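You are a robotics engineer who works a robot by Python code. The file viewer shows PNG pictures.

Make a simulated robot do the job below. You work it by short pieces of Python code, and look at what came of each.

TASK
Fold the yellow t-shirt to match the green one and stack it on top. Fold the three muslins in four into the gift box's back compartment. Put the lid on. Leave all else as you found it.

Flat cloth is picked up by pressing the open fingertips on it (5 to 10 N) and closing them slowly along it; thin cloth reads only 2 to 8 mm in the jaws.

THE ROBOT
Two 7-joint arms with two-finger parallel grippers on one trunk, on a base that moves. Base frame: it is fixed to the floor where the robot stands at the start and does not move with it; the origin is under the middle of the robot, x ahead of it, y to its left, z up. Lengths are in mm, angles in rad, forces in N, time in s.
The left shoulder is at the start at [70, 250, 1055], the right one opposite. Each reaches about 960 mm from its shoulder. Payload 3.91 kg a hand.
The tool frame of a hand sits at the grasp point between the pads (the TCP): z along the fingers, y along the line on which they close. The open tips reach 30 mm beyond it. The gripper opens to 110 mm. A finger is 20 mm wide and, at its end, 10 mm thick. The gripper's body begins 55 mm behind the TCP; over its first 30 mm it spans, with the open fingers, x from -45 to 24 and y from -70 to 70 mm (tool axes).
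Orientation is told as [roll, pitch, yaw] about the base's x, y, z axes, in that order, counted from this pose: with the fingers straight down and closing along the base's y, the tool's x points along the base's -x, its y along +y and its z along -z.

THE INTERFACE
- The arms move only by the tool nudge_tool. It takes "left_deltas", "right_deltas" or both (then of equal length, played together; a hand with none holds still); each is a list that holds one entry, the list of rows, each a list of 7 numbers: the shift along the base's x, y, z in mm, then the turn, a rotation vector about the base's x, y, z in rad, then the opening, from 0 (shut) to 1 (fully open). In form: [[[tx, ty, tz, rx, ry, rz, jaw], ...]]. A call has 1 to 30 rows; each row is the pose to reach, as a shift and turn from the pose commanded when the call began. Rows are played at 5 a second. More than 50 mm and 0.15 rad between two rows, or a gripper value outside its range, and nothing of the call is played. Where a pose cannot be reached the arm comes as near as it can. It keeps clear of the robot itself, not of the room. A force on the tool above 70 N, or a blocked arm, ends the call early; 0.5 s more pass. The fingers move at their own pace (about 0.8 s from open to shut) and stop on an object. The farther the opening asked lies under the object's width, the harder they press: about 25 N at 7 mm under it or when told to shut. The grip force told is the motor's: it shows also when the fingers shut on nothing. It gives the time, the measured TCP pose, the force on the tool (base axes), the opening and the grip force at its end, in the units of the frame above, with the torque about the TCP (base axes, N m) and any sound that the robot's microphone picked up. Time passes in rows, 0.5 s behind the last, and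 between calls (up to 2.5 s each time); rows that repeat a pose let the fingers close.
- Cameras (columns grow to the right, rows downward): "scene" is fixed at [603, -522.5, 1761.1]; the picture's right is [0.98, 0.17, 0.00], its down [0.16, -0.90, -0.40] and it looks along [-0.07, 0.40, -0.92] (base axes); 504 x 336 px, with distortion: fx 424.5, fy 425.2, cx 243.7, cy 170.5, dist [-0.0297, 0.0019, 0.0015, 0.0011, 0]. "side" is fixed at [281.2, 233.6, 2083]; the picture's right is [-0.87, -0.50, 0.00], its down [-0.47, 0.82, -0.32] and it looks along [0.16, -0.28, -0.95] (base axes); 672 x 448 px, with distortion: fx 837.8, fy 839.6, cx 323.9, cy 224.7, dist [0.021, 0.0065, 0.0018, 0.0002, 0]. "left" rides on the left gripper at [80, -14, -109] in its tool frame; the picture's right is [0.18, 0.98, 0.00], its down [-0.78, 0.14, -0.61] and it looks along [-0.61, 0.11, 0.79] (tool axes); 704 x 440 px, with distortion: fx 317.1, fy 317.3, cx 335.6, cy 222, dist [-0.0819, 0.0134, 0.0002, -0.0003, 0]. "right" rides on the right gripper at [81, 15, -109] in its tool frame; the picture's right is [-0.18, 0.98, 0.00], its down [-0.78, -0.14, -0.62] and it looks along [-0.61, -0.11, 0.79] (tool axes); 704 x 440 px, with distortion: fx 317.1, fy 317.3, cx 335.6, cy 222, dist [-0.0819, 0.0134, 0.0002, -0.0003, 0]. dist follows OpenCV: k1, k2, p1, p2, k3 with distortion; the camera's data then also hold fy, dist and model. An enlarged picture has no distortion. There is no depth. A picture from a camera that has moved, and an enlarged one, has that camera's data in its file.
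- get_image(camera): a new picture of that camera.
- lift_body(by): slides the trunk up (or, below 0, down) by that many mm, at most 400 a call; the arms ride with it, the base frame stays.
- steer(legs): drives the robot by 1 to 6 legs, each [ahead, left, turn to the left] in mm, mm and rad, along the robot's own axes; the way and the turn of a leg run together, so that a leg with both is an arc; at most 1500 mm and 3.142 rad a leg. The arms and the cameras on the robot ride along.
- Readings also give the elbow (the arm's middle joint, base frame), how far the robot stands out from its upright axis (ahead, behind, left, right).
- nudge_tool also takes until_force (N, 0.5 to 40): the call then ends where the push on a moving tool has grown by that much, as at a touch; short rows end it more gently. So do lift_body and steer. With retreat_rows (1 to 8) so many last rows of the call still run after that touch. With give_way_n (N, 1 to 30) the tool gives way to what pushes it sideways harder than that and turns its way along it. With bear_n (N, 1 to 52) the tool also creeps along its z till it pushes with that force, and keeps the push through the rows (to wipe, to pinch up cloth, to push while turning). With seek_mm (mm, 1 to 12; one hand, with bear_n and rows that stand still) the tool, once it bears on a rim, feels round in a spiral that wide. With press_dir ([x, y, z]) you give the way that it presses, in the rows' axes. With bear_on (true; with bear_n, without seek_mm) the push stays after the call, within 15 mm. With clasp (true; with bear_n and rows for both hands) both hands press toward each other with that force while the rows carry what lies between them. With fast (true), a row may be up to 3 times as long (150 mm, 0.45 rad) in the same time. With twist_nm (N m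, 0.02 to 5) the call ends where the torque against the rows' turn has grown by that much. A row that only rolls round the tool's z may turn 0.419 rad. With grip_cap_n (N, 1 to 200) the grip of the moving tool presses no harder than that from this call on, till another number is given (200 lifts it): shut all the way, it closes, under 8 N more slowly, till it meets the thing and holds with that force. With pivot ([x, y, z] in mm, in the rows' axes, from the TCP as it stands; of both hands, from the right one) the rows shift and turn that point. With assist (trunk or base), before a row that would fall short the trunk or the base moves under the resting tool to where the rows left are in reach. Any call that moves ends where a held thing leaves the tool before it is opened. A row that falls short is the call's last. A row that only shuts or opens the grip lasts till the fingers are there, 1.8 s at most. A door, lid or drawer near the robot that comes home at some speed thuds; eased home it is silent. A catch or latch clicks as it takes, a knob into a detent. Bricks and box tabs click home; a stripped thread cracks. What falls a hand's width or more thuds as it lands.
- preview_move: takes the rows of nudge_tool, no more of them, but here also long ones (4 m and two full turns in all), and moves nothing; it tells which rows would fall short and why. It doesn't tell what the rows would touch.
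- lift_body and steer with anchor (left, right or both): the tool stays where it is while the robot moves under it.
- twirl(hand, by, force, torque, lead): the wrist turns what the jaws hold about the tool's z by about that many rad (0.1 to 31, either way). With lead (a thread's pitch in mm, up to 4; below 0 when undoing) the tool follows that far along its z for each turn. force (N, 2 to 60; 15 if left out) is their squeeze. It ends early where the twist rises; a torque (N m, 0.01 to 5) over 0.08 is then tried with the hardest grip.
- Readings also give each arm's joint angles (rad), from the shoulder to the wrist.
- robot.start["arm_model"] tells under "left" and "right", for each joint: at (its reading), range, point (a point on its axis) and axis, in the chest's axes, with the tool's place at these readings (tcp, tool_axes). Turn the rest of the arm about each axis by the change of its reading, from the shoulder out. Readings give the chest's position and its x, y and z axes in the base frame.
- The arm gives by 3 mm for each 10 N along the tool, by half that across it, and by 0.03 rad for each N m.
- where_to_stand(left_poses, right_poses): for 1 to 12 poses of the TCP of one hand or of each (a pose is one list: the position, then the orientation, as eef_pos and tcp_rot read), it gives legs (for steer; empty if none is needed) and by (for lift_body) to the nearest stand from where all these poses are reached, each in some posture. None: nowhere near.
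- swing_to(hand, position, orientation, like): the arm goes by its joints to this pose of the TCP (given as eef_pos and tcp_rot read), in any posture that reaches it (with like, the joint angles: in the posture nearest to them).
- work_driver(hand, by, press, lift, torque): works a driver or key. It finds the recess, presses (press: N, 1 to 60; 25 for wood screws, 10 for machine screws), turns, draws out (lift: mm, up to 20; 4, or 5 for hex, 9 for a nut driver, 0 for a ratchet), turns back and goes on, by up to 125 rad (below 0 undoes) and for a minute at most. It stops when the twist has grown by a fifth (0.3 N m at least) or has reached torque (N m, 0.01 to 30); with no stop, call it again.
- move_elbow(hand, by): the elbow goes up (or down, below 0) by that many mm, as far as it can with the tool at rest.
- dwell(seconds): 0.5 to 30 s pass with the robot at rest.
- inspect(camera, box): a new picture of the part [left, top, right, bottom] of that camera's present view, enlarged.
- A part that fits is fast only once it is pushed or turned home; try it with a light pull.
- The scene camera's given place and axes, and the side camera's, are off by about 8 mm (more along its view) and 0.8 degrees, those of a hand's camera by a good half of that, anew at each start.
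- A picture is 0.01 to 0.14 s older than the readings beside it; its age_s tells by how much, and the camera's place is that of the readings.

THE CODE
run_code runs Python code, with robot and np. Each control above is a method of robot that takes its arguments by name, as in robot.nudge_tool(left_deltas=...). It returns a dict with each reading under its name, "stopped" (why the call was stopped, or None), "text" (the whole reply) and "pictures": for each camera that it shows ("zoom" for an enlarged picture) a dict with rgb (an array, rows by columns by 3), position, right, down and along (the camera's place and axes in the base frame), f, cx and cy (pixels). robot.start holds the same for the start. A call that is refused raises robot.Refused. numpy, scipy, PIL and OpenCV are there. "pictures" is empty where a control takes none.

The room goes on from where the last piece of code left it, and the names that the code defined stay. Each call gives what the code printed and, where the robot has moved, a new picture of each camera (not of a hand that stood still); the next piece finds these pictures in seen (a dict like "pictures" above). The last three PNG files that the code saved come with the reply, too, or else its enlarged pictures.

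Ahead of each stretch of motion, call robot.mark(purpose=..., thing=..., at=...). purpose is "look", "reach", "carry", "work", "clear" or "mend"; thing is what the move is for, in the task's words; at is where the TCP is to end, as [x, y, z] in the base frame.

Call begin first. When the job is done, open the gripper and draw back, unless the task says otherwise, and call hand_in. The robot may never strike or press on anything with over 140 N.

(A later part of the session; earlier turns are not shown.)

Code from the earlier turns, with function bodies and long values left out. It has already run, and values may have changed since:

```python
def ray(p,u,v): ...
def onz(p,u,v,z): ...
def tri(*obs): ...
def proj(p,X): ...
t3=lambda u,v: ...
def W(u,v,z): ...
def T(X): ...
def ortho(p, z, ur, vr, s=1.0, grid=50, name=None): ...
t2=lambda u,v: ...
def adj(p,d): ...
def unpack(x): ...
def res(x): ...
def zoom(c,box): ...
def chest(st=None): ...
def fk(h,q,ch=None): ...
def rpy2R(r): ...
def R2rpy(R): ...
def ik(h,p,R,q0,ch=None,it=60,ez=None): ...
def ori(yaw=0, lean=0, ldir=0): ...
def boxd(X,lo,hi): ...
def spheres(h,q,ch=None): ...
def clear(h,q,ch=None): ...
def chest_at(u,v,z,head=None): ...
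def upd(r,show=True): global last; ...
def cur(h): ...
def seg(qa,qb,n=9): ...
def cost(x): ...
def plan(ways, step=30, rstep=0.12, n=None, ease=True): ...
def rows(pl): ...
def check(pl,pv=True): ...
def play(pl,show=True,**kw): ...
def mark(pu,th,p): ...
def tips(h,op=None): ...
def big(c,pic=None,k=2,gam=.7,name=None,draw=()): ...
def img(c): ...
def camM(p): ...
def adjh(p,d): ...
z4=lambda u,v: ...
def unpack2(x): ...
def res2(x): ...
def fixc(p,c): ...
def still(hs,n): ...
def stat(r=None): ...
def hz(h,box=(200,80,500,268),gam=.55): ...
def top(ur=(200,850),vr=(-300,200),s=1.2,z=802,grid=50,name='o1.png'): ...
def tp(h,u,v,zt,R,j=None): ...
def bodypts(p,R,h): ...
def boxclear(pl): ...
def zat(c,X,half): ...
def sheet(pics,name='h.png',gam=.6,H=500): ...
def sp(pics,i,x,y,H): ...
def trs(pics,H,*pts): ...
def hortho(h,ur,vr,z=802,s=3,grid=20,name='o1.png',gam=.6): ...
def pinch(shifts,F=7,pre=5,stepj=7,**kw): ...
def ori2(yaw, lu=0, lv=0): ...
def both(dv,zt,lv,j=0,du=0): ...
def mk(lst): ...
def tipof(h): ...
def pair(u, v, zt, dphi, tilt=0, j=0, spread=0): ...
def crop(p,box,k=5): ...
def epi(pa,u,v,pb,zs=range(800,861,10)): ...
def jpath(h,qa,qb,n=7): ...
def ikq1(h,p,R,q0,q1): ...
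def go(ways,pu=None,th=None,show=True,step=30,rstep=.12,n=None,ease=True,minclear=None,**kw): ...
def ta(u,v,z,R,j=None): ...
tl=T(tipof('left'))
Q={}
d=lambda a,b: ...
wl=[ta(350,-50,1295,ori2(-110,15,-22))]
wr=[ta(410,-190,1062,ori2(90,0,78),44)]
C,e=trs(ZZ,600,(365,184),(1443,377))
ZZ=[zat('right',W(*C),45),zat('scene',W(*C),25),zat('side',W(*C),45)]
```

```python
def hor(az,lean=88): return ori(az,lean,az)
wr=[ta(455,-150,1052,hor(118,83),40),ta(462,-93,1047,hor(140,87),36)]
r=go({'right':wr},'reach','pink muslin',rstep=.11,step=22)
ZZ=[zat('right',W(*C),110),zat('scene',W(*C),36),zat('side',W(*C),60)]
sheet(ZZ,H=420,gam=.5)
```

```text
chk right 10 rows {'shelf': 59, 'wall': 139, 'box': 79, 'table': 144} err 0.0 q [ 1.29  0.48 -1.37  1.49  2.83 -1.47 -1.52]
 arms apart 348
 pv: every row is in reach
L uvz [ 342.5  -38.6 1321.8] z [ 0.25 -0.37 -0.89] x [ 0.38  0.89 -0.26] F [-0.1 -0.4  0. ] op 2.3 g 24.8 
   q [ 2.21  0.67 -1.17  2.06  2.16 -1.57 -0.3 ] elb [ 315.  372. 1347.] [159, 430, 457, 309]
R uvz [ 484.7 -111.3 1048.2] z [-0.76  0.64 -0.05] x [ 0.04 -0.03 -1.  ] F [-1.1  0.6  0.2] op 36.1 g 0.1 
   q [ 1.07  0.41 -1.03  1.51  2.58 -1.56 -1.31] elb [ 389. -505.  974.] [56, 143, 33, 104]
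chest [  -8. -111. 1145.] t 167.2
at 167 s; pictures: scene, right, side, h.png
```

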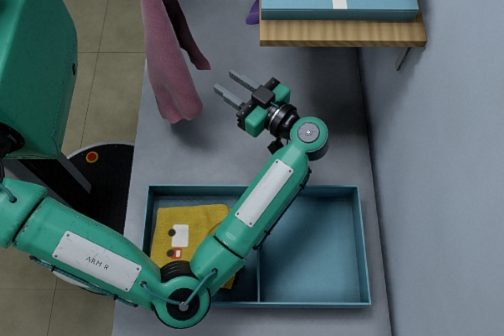

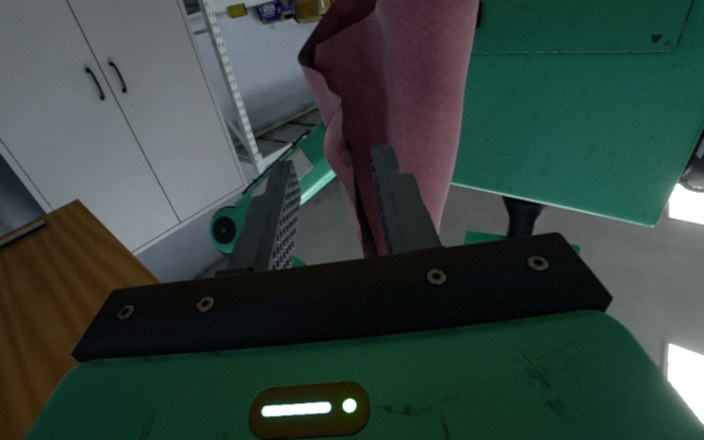

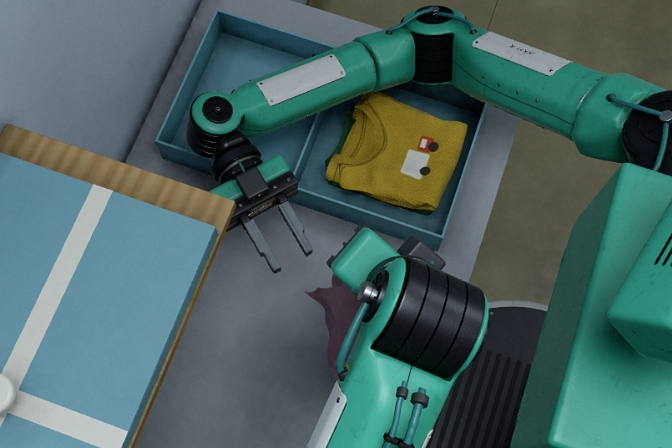

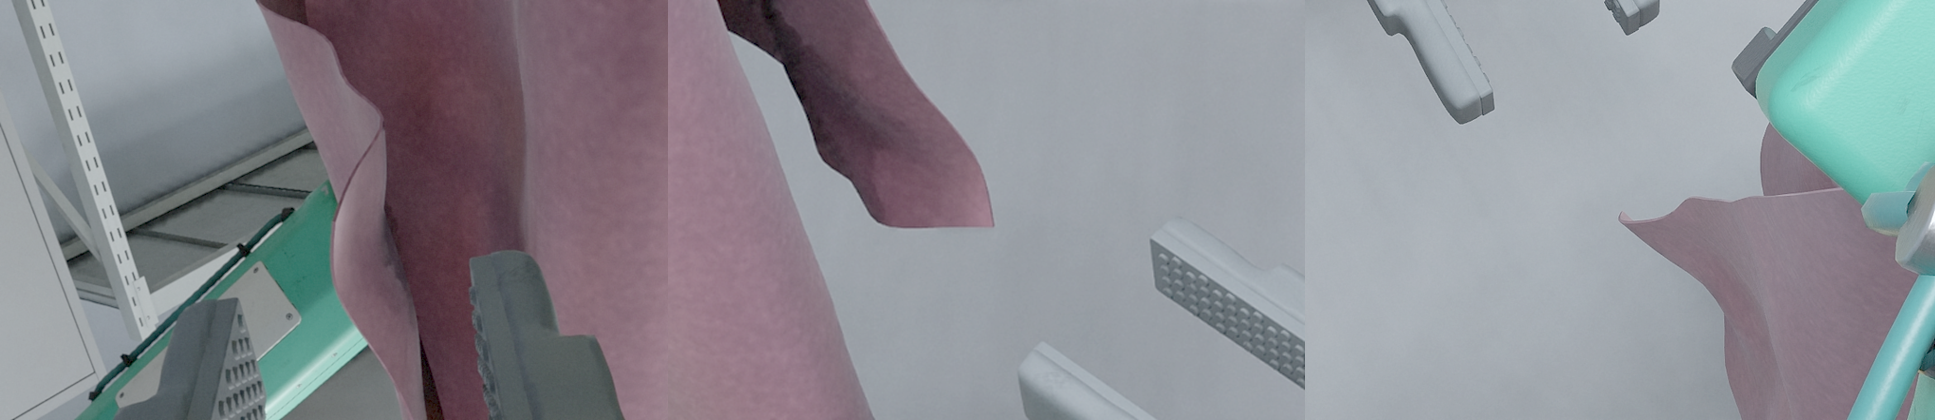

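```python
R=hor(140,87)
r=go({'right':[ta(417,-55,1047,R,36)]},'reach','pink muslin',step=16,show=False)
def shut(h):
    p,R=cur(h);return play({h:[(p,R,16),(p,R,0),(p,R,0)]})
mark('work','pink muslin',cur('right')[0]);r=shut('right')
ZZ=[zat('right',tipof('right'),110),zat('scene',tipof('right'),36),zat('side',tipof('right'),60)]
sheet(ZZ,H=420,gam=.5)
```

```text
chk right 5 rows {'shelf': 58, 'wall': 145, 'box': 21, 'table': 92} err 0.0 q [ 1.04  0.38 -1.06  1.62  2.55 -1.43 -1.27]
 arms apart 327
 pv: every row is in reach
L uvz [ 342.6  -38.3 1321.8] z [ 0.25 -0.37 -0.89] x [ 0.38  0.89 -0.26] F [ 0.2 -0.2 -0.2] op 2.3 g 25.1 
   q [ 2.21  0.67 -1.17  2.06  2.16 -1.57 -0.3 ] elb [ 315.  372. 1347.] [159, 430, 458, 310]
R uvz [ 440.1  -75.5 1048.4] z [-0.77  0.64 -0.05] x [ 0.04 -0.03 -1.  ] F [-0.8  0.5  0.2] op 1.5 g 24.9 
   q [ 0.99  0.36 -0.99  1.64  2.5  -1.46 -1.23] elb [ 382. -488.  948.] [56, 188, 6, 77]
chest [  -8. -110. 1145.] t 170.1
at 170 s; pictures: scene, right, side, h.png
```

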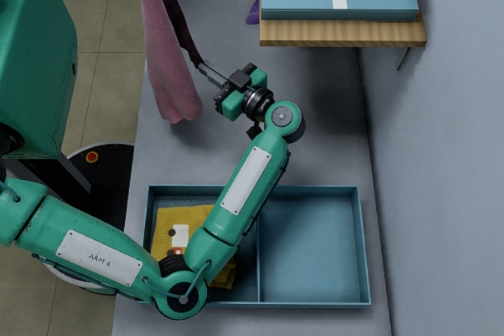

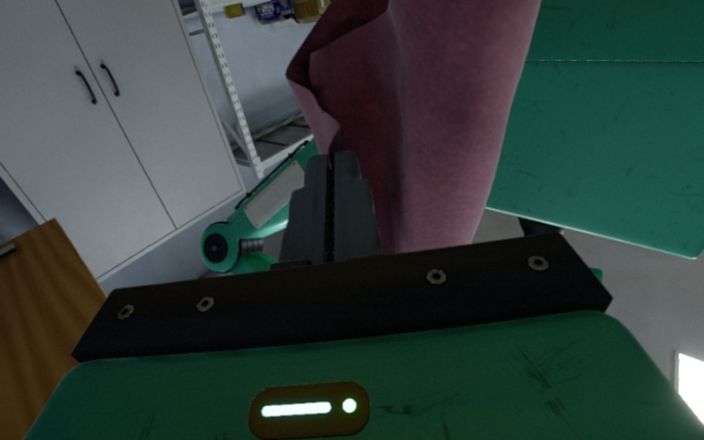

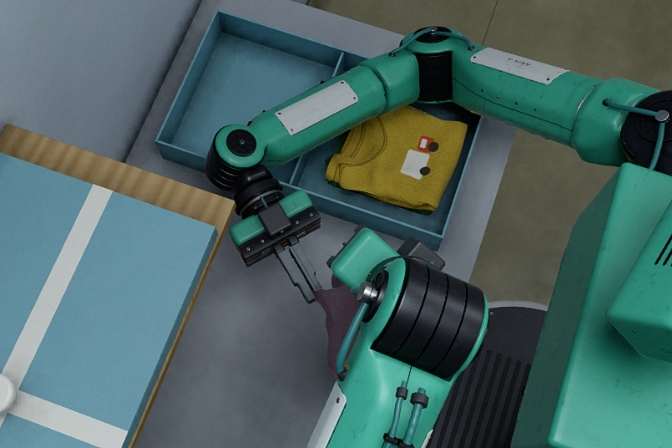

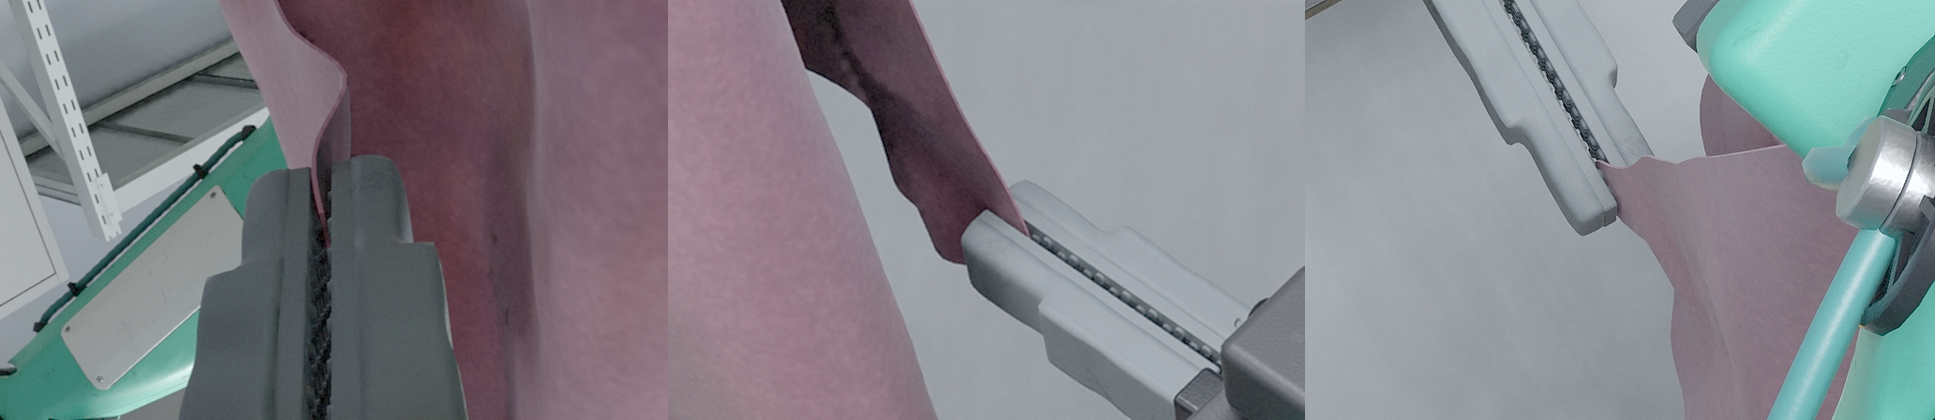

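```python
mark('work','pink muslin',W(380,-170,1230))
r=upd(robot.move_elbow(hand='right',by=150))
wl=[ta(352,-20,1290,ori2(-155,12,-20)),ta(365,30,1260,ori2(-205,10,-20)),ta(380,90,1215,ori2(-252,6,-20))]
wr=[ta(425,-85,1070,ori(128,65,128)),ta(405,-130,1125,ori(110,38,110)),ta(380,-165,1210,ori(90,15,90))]
pl=plan({'left':wl,'right':wr},step=25,rstep=.13);t=check(pl)
print([round(np.linalg.norm(a[0]+30*a[1][:,2]-b[0]-30*b[1][:,2])) for a,b in zip(pl['left'],pl['right'])])
```

```text
> right hand out of reach, approached as far as the arm can: row 1
L uvz [ 342.7  -38.3 1321.7] z [ 0.25 -0.37 -0.89] x [ 0.38  0.89 -0.26] F [ 0.1 -0.3 -0.2] op 2.3 g 25.3 
   q [ 2.21  0.67 -1.17  2.06  2.16 -1.57 -0.3 ] elb [ 315.  372. 1347.] [159, 431, 457, 310]
R uvz [ 440.7  -75.6 1048.9] z [-0.76  0.64 -0.05] x [ 0.04 -0.03 -1.  ] F [-0.9  0.6  0.2] op 1.5 g 25.2 
   q [ 1.3   0.47 -1.42  1.64  2.83 -1.31 -1.52] elb [ 409. -526. 1050.] [55, 187, 109, 147]
chest [  -8. -110. 1145.] t 171.3
 chk left 22 rows {'shelf': 99, 'wall': 373, 'box': 457, 'table': 287} err 0.0 q [ 1.6   0.87 -0.68  2.14  2.1  -1.93 -2.93]
 chk right 22 rows {'shelf': 2, 'wall': 186, 'box': 108, 'table': 149} err 0.0 q [ 2.4   0.62 -1.71  2.01  2.38 -1.36 -0.22]
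 arms apart 199
 pv: every row is in reach
[256, 255, 252, 250, 247, 244, 241, 238, 234, 229, 224, 219, 215, 213, 213, 214, 217, 222, 229, 238, 249, 255]
at 171 s; pictures: scene, side
```

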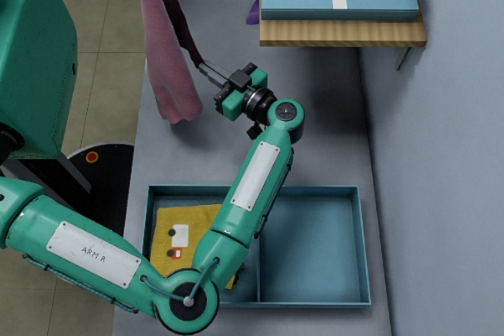

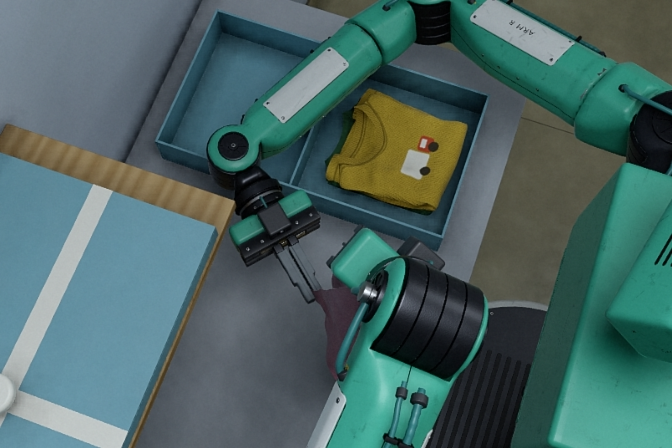

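```python
wl=[ta(348,-15,1285,ori2(-155,12,-20)),ta(360,35,1255,ori2(-205,10,-20)),ta(375,92,1215,ori2(-252,6,-20))]
wr=[ta(405,-90,1062,ori(112,68,112)),ta(385,-135,1120,ori(96,42,96)),ta(375,-165,1210,ori(90,15,90))]
pl=plan({'left':wl,'right':wr},step=25,rstep=.13);t=check(pl)
print([round(np.linalg.norm(a[0]+30*a[1][:,2]-b[0]-30*b[1][:,2])) for a,b in zip(pl['left'],pl['right'])])
```

```text
chk left 22 rows {'shelf': 103, 'wall': 378, 'box': 457, 'table': 288} err 0.0 q [ 1.6   0.88 -0.68  2.15  2.11 -1.93 -2.92]
 chk right 22 rows {'shelf': 40, 'wall': 190, 'box': 104, 'table': 148} err 0.0 q [ 2.46  0.62 -1.77  2.02  2.42 -1.33 -0.25]
 arms apart 201
 pv: every row is in reach
[257, 256, 254, 251, 248, 245, 243, 240, 236, 231, 227, 223, 220, 219, 219, 220, 223, 227, 234, 243, 252, 257]
at 171 s; pictures: scene, side
```

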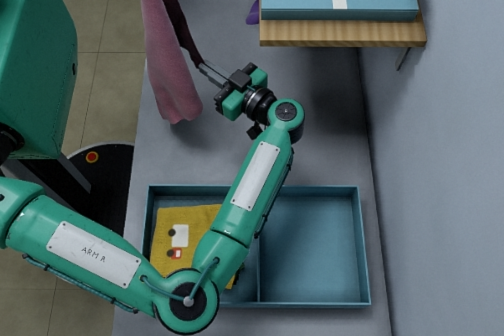

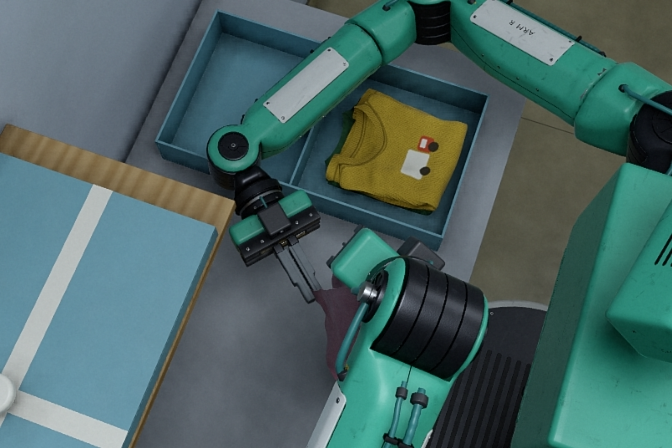

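```python
r=play(pl)
sheet([img('right'),img('left')],H=600,gam=.5)
sheet([zoom('scene',[100,0,300,133]),zat('side',W(375,-30,1100),130)],H=600,name='h2.png')
```

```text
L uvz [ 372.1  101.2 1242.5] z [ 0.09 -0.34 -0.93] x [ 0.3  -0.88  0.36] F [ 0.3 -0.   0. ] op 2.3 g 24.8 
   q [ 1.67  0.92 -0.76  2.15  2.14 -1.87 -2.94] elb [ 309.  448. 1185.] [107, 387, 458, 296]
R uvz [ 374.9 -171.9 1239.2] z [-0.01  0.26 -0.97] x [-0.   -0.97 -0.26] F [-0.1  0.1  0. ] op 1.5 g 24.7 
   q [ 2.17  0.62 -1.43  2.02  2.26 -1.51 -0.07] elb [ 331. -580. 1339.] [112, 377, 285, 311]
chest [  -9. -110. 1145.] t 176.9
at 177 s; pictures: scene, right, left, side, h.png, h2.png
```

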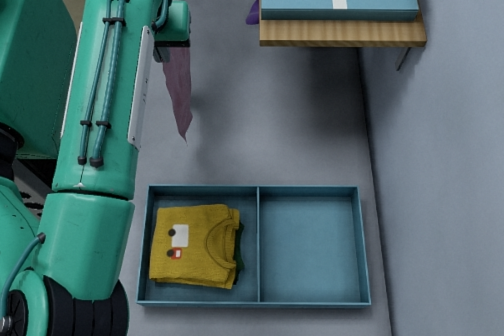

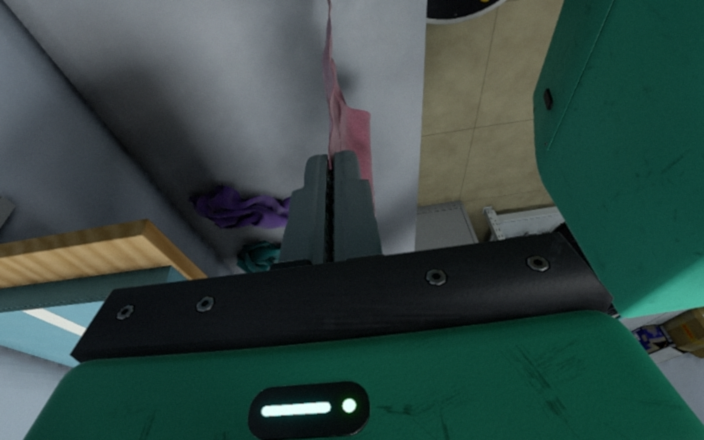

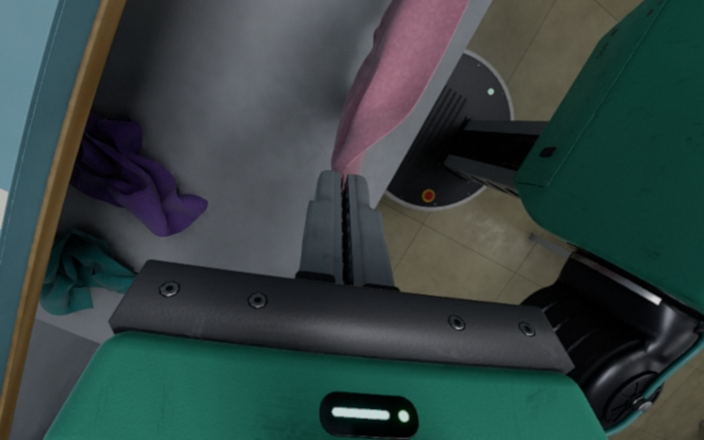

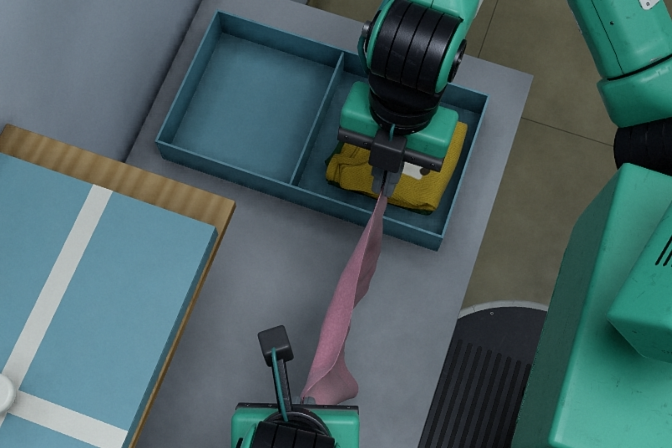

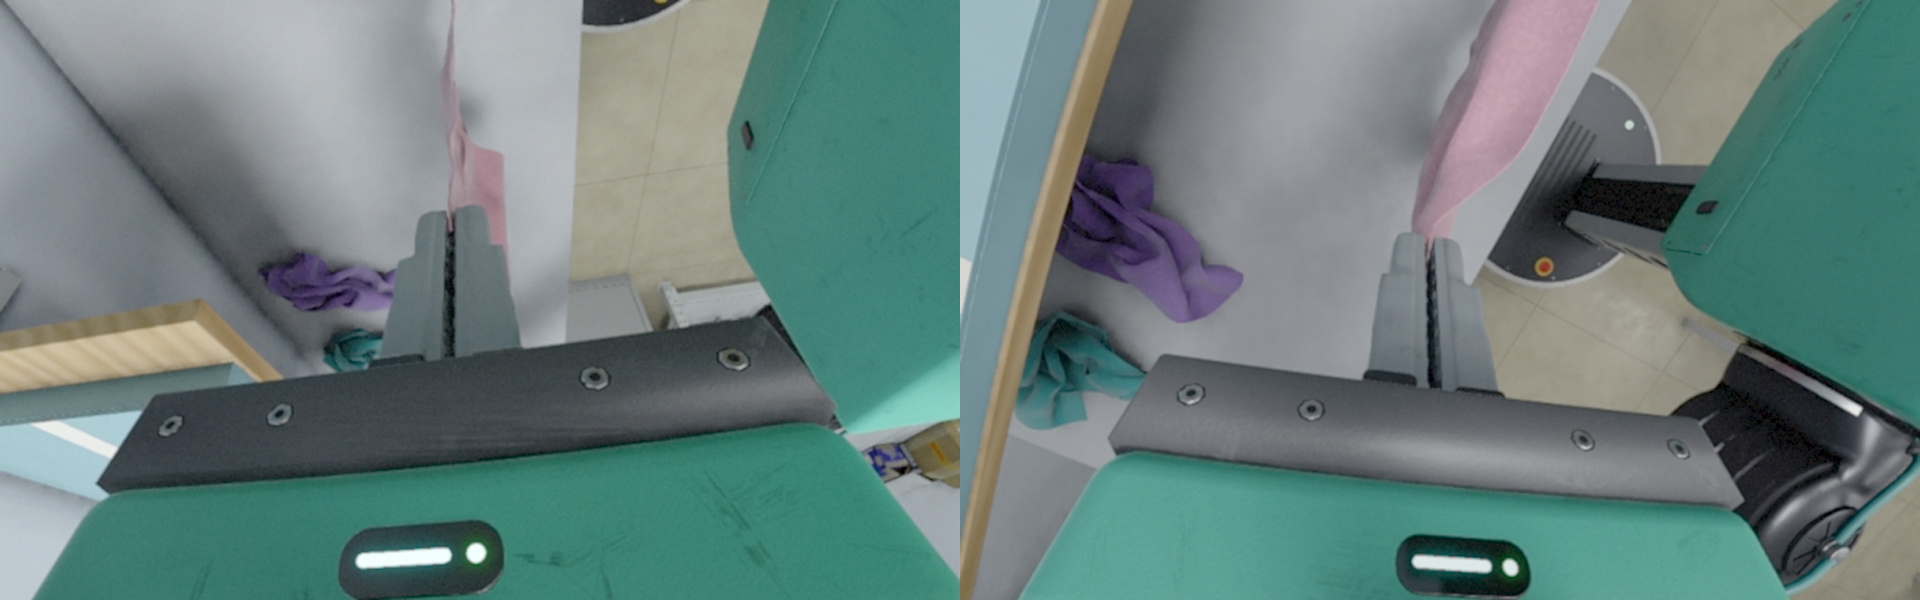

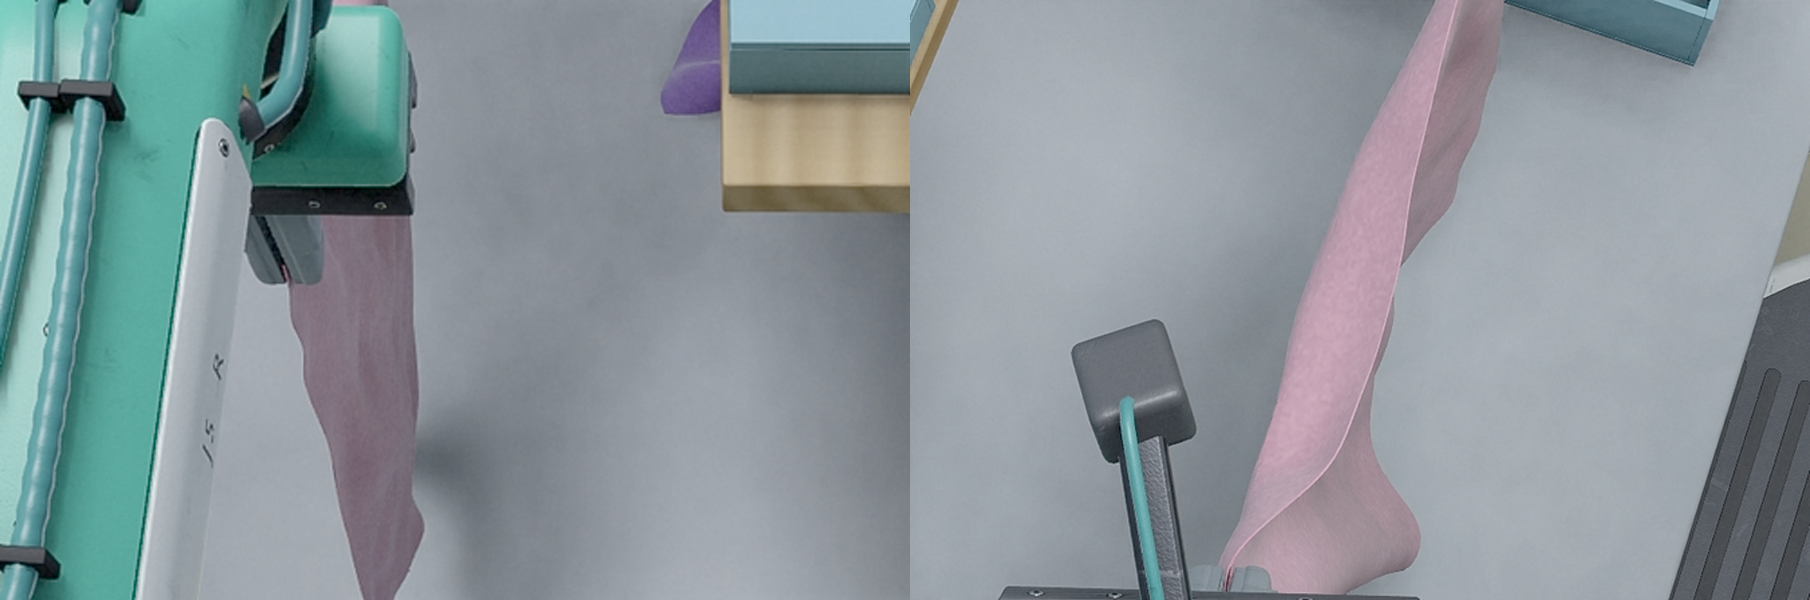

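```python
r=go({'left':[ta(375,99,1212,ori2(-254,4,-20))],'right':[ta(375,-172,1212,ori(90,15,90))]},'work','pink muslin',n=3,ease=False)
ZZ=[zoom('right',[250,0,450,170]),zoom('scene',[130,50,250,150]),zat('side',W(375,20,1050),110)]
sheet(ZZ,H=420,gam=.55);sheet([img('left')],H=600,name='h2.png')
```

```text
chk left 3 rows {'shelf': 98, 'wall': 379, 'box': 458, 'table': 290} err 2.2 q [ 1.62  0.91 -0.72  2.13  2.14 -1.91 -2.98]
 chk right 3 rows {'shelf': 110, 'wall': 372, 'box': 285, 'table': 311} err 0.0 q [ 2.17  0.64 -1.43  2.02  2.26 -1.52 -0.08]
 arms apart 203
 pv: every row is in reach
L uvz [ 372.7  107.9 1240.5] z [ 0.07 -0.34 -0.94] x [ 0.26 -0.9   0.35] F [ 0.5 -4.  -0.1] op 2.3 g 25.2 
   q [ 1.65  0.93 -0.75  2.14  2.15 -1.89 -3.  ] elb [ 308.  451. 1181.] [104, 384, 458, 294]
R uvz [ 375.5 -178.6 1240.6] z [-0.    0.26 -0.97] x [ 0.   -0.97 -0.26] F [-0.1  3.6  0.1] op 1.5 g 25.5 
   q [ 2.17  0.64 -1.42  2.03  2.26 -1.52 -0.08] elb [ 328. -586. 1336.] [117, 376, 285, 311]
chest [  -9. -110. 1145.] t 178.1
at 179 s; pictures: scene, right, left, side, h.png, h2.png
```

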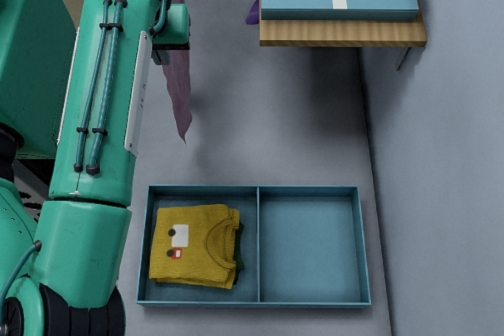

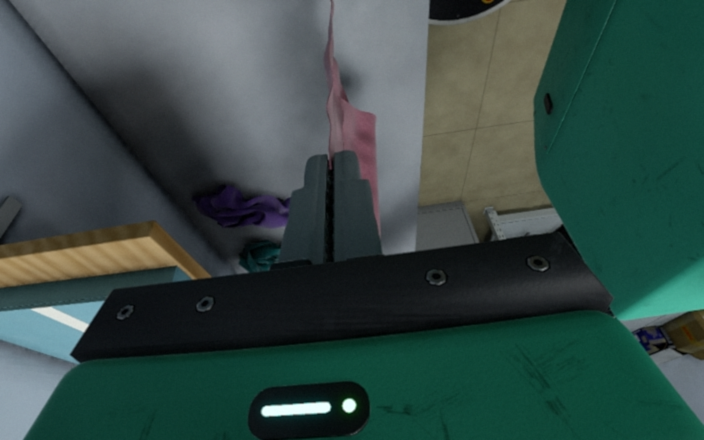

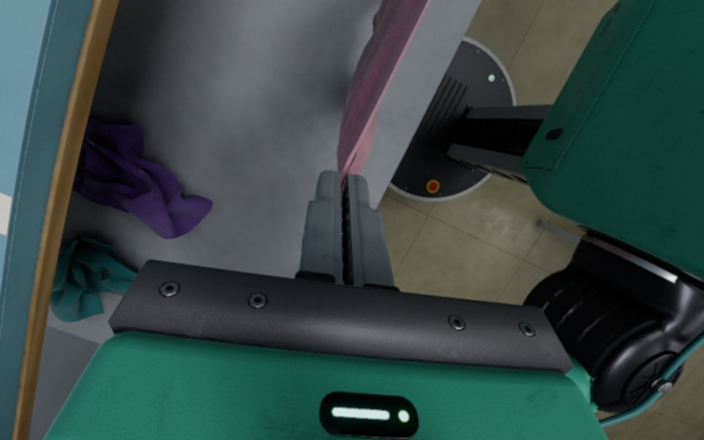

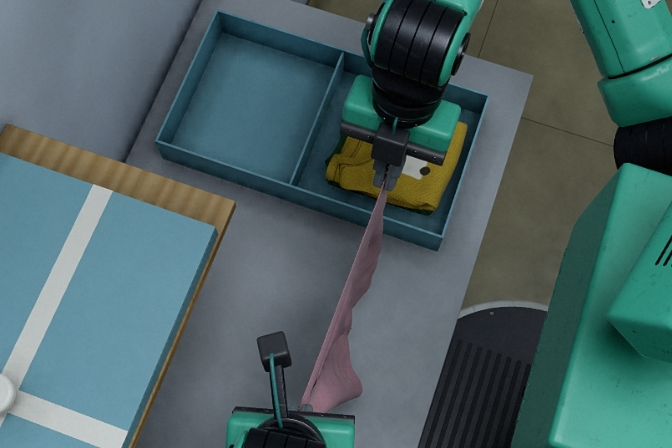

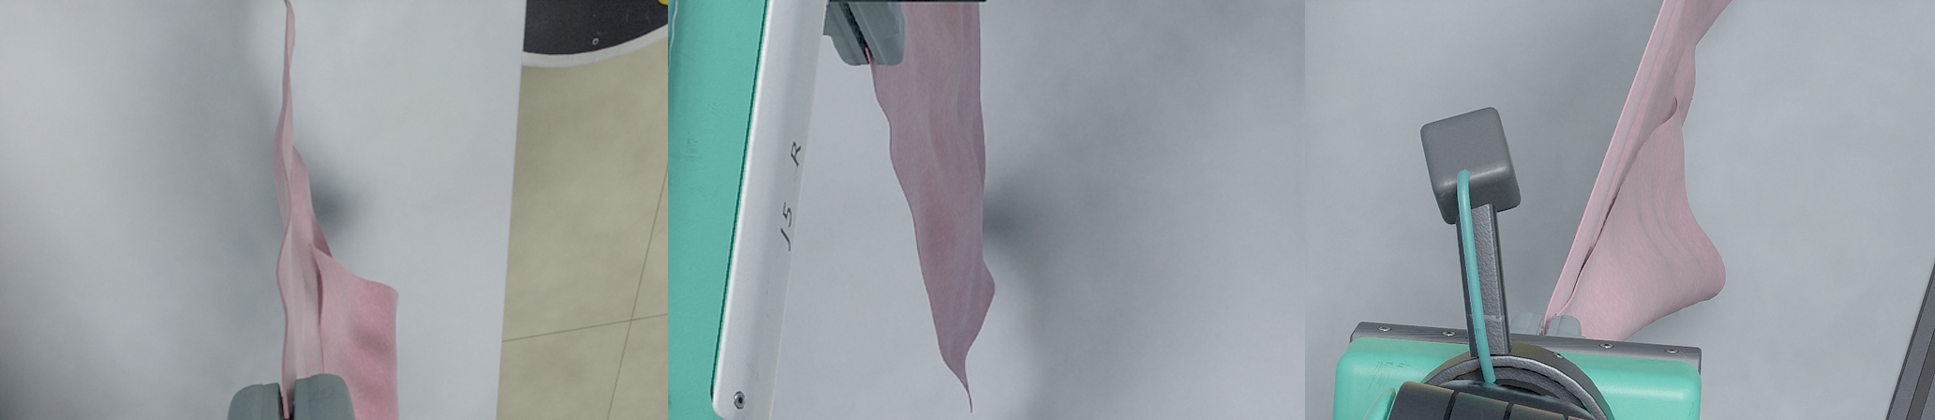

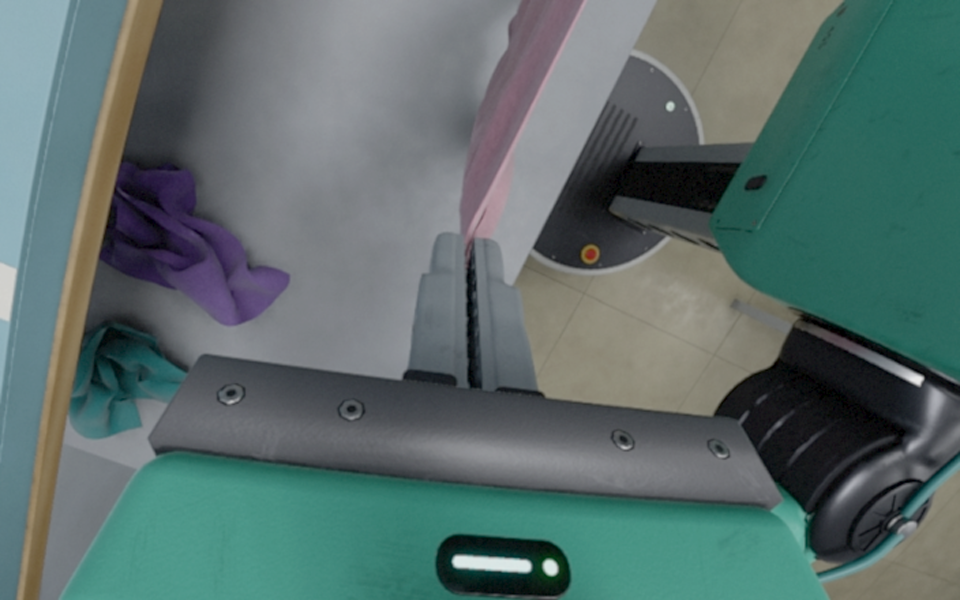

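```python
mark('mend','pink muslin',W(380,170,1050))
r=play(plan({'left':[ta(375,90,1205,ori2(-250,4,-20),0),ta(375,88,1200,ori2(-245,4,-20),40)],'right':[ta(375,-168,1215,ori(90,12,90)),ta(375,-165,1220,ori(90,10,90))]},n=3,ease=False),show=False)
wl=[ta(370,130,1170,ori2(-190,2,-25),40),ta(370,160,1110,ori2(-130,0,-38),40),ta(375,160,1050,ori2(-90,0,-58),40)]
wr=[ta(378,-150,1250,ori(90,5,90)),ta(380,-130,1285,ori(90,0,90)),ta(380,-120,1300,ori(90,8,-90))]
r=go({'left':wl,'right':wr},'reach','pink muslin',rstep=.14)
sheet([img('left'),zoom('scene',[110,0,290,170])],H=620,gam=.5)
```

```text
chk left 23 rows {'shelf': 52, 'wall': 342, 'box': 457, 'table': 229} err 0.0 q [ 1.27  1.62 -1.22  2.22  2.52 -1.09 -1.19]
 chk right 23 rows {'shelf': 111, 'wall': 368, 'box': 285, 'table': 311} err 0.0 q [ 2.37  0.26 -1.49  1.61  2.35 -1.92 -0.11]
 arms apart 193
 pv: every row is in reach
L uvz [ 374.1  186.3 1065.5] z [ 0.   -0.85 -0.53] x [-0.    0.53 -0.85] F [ 1.  -0.5 -0.5] op 39.5 g 0.0 
   q [ 1.23  1.64 -1.18  2.23  2.53 -1.08 -1.19] elb [  56.  539. 1155.] [88, 377, 459, 230]
R uvz [ 379.8 -115.  1329.9] z [-0.   -0.13 -0.99] x [-0.   -0.99  0.13] F [ 0.1  0.2 -0.4] op 1.5 g 24.8 
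   q [ 2.37  0.27 -1.48  1.62  2.36 -1.92 -0.1 ] elb [ 328. -448. 1426.] [153, 373, 286, 311]
chest [ -10. -109. 1145.] t 185.5
at 186 s; pictures: scene, right, left, side, h.png
```

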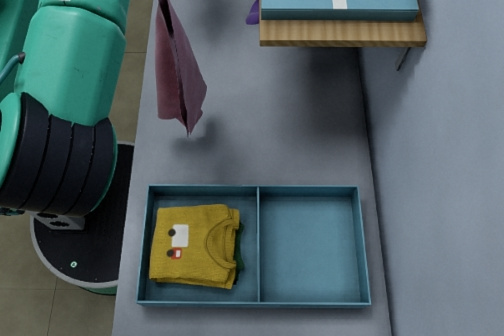

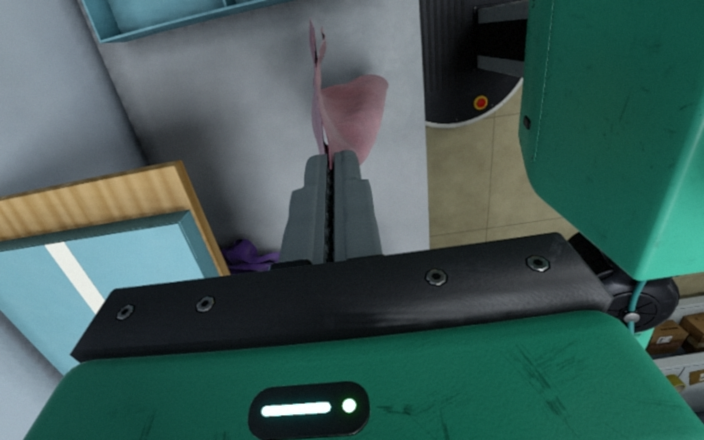

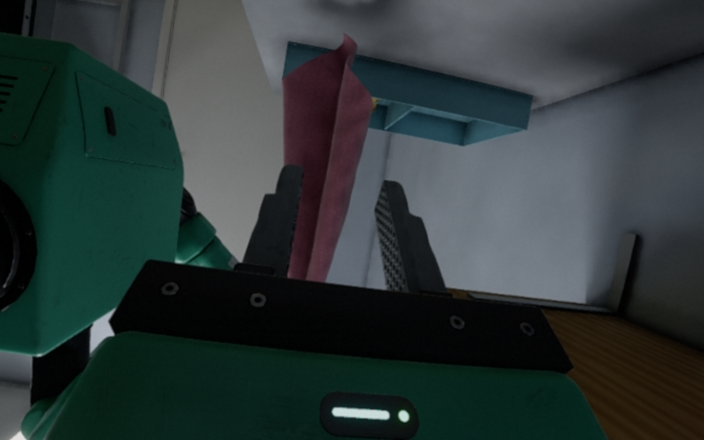

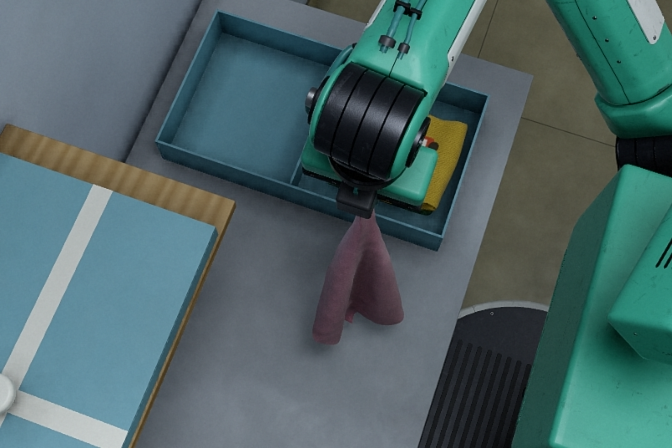

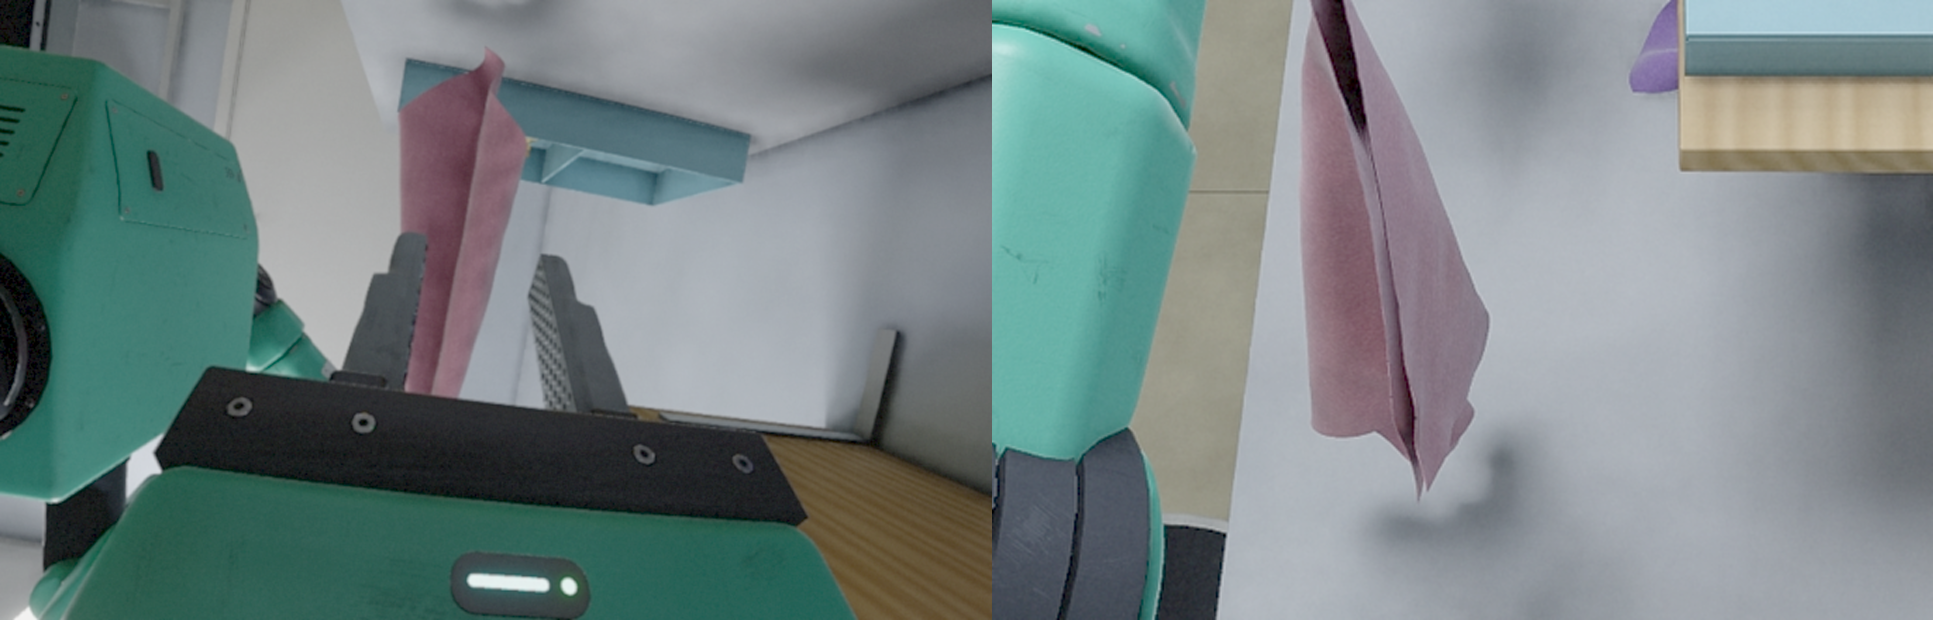

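```python
ZZ=[zoom('right',[250,5,420,175]),zoom('scene',[155,85,225,145])]
sheet(ZZ,H=600,gam=.55)
sheet([zoom('right',[290,110,380,175]),zoom('scene',[130,0,220,70])],H=500,name='h2.png')
```

```text
at 186 s; pictures: h.png, h2.png
```

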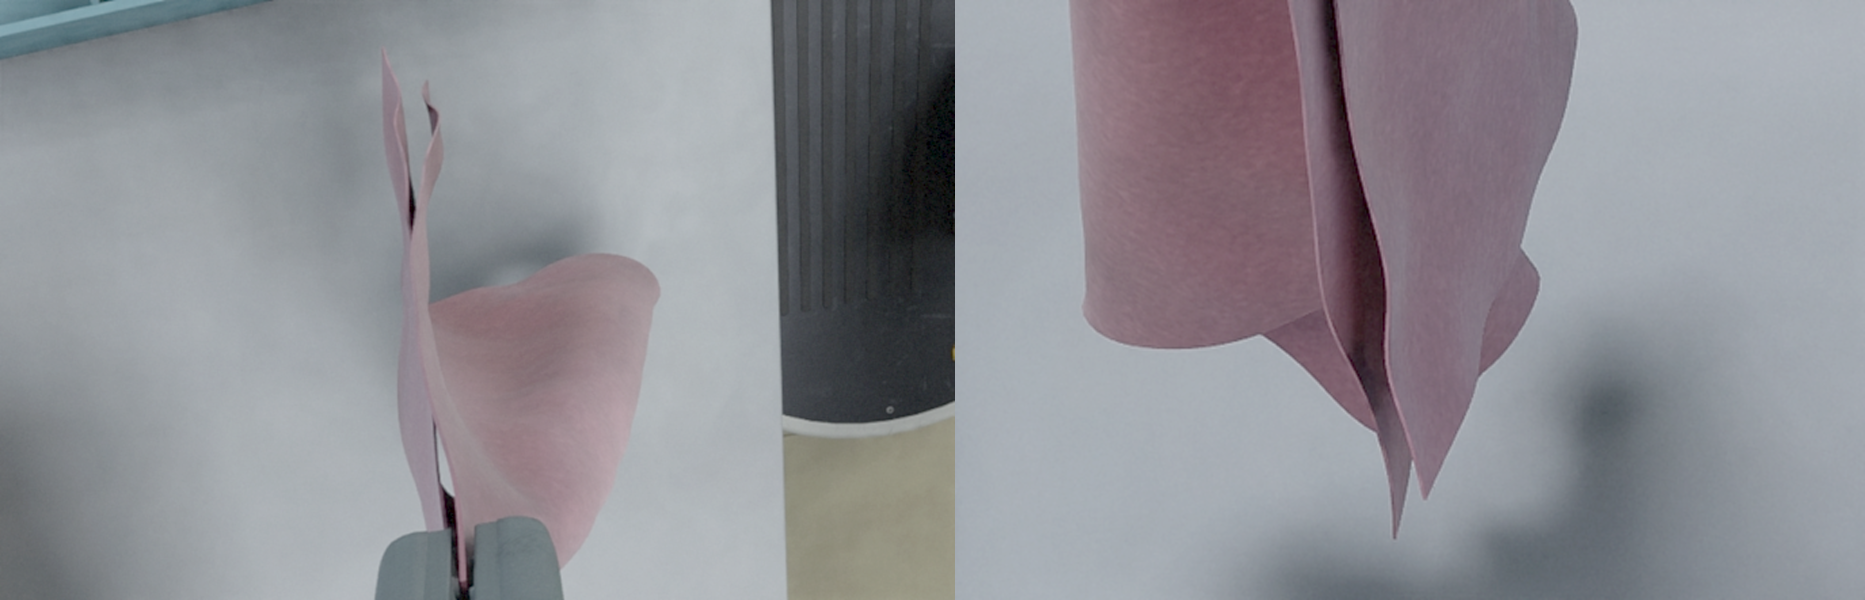

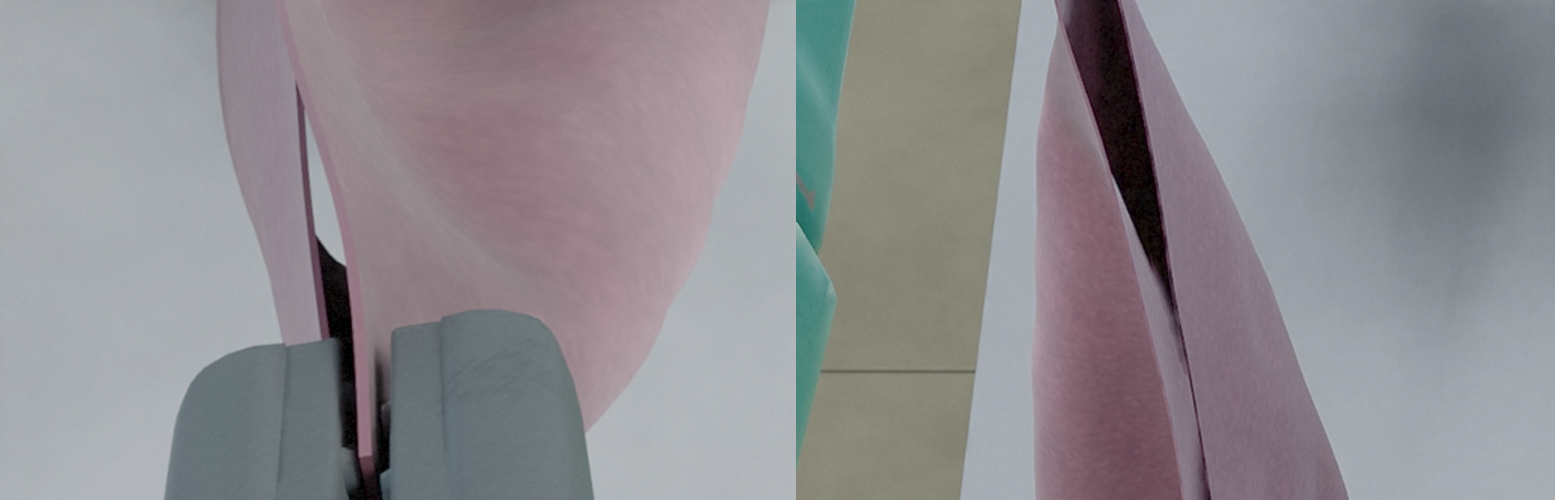

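```python
print(trs(ZZ,600,(427,81),(1395,539)),trs(ZZ,600,(385,50),(1425,498)),T(tipof('right')))
print(trs(ZZ,600,(385,50),(1395,539)),trs(ZZ,600,(427,81),(1425,498)))
```

```text
(array([ 390.2, -194.7,  976.9]), [0.5, 0.5]) (array([ 400.9, -204.2, 1012.3]), [0.3, 0.3]) [ 379.82 -119.02 1300.17]
(array([ 397.8, -206.4, 1002.1]), [4.6, 4.6]) (array([ 393.6, -192.8,  988.7]), [3.7, 3.7])
at 186 s; pictures: none, as the robot has not moved
```

```python
ZZ=[zoom('left',[270,20,400,140]),zoom('side',[295,260,425,360])]
sheet(ZZ,H=560,gam=.5)
```

```text
at 186 s; pictures: h.png
```

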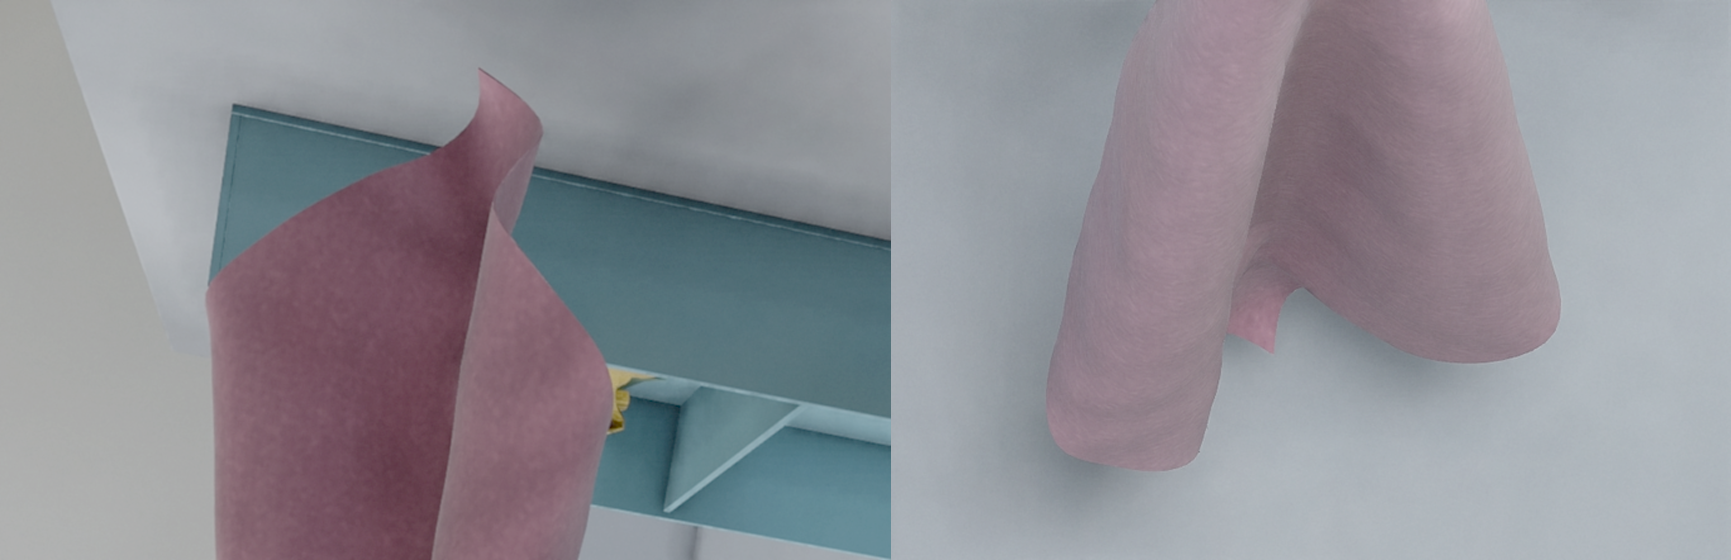

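```python
B,e=trs(ZZ,560,(480,68),(1274,352));print(B,e,np.linalg.norm(B-T(tipof('right'))))
```

```text
[374.2 -86.7 851.9] [2.2, 2.2] 449.467389512115
at 186 s; pictures: none, as the robot has not moved
```

```python
wr=[ta(390,-115,1310,ori2(10,4,0)),ta(400,-110,1325,ori2(-68,8,4))]
wl=[ta(345,125,1030,ori(-78,70,-78),36),ta(325,70,1010,hor(-65,82),32)]
r=go({'right':wr,'left':wl},'reach','pink muslin',rstep=.12)
sheet([zoom('left',[190,30,500,260]),zoom('scene',[110,0,290,150])],H=620,gam=.5)
```

```text
chk right 26 rows {'shelf': 148, 'wall': 356, 'box': 286, 'table': 311} err 0.0 q [ 2.88  0.23 -2.11  1.63  2.72 -1.44  2.2 ]
 chk left 26 rows {'shelf': 88, 'wall': 375, 'box': 430, 'table': 100} err 107.8 q [ 1.76  1.82 -2.21  2.49  2.84 -0.28 -1.75]
 arms apart 341
 pv: left hand would fall short: row 19, 20, 21, 22, 23, 24, 25, 26 (row 19: joint 4, 5 at its end (1 is at the shoulder); short by 4.0 mm and 0.017 rad; the last pose is in reach with the trunk moved by 100.0 mm; with assist the robot looks for a place from which the rows are in reach)
NOT PLAYED
at 186 s; pictures: scene, side, h.png
```

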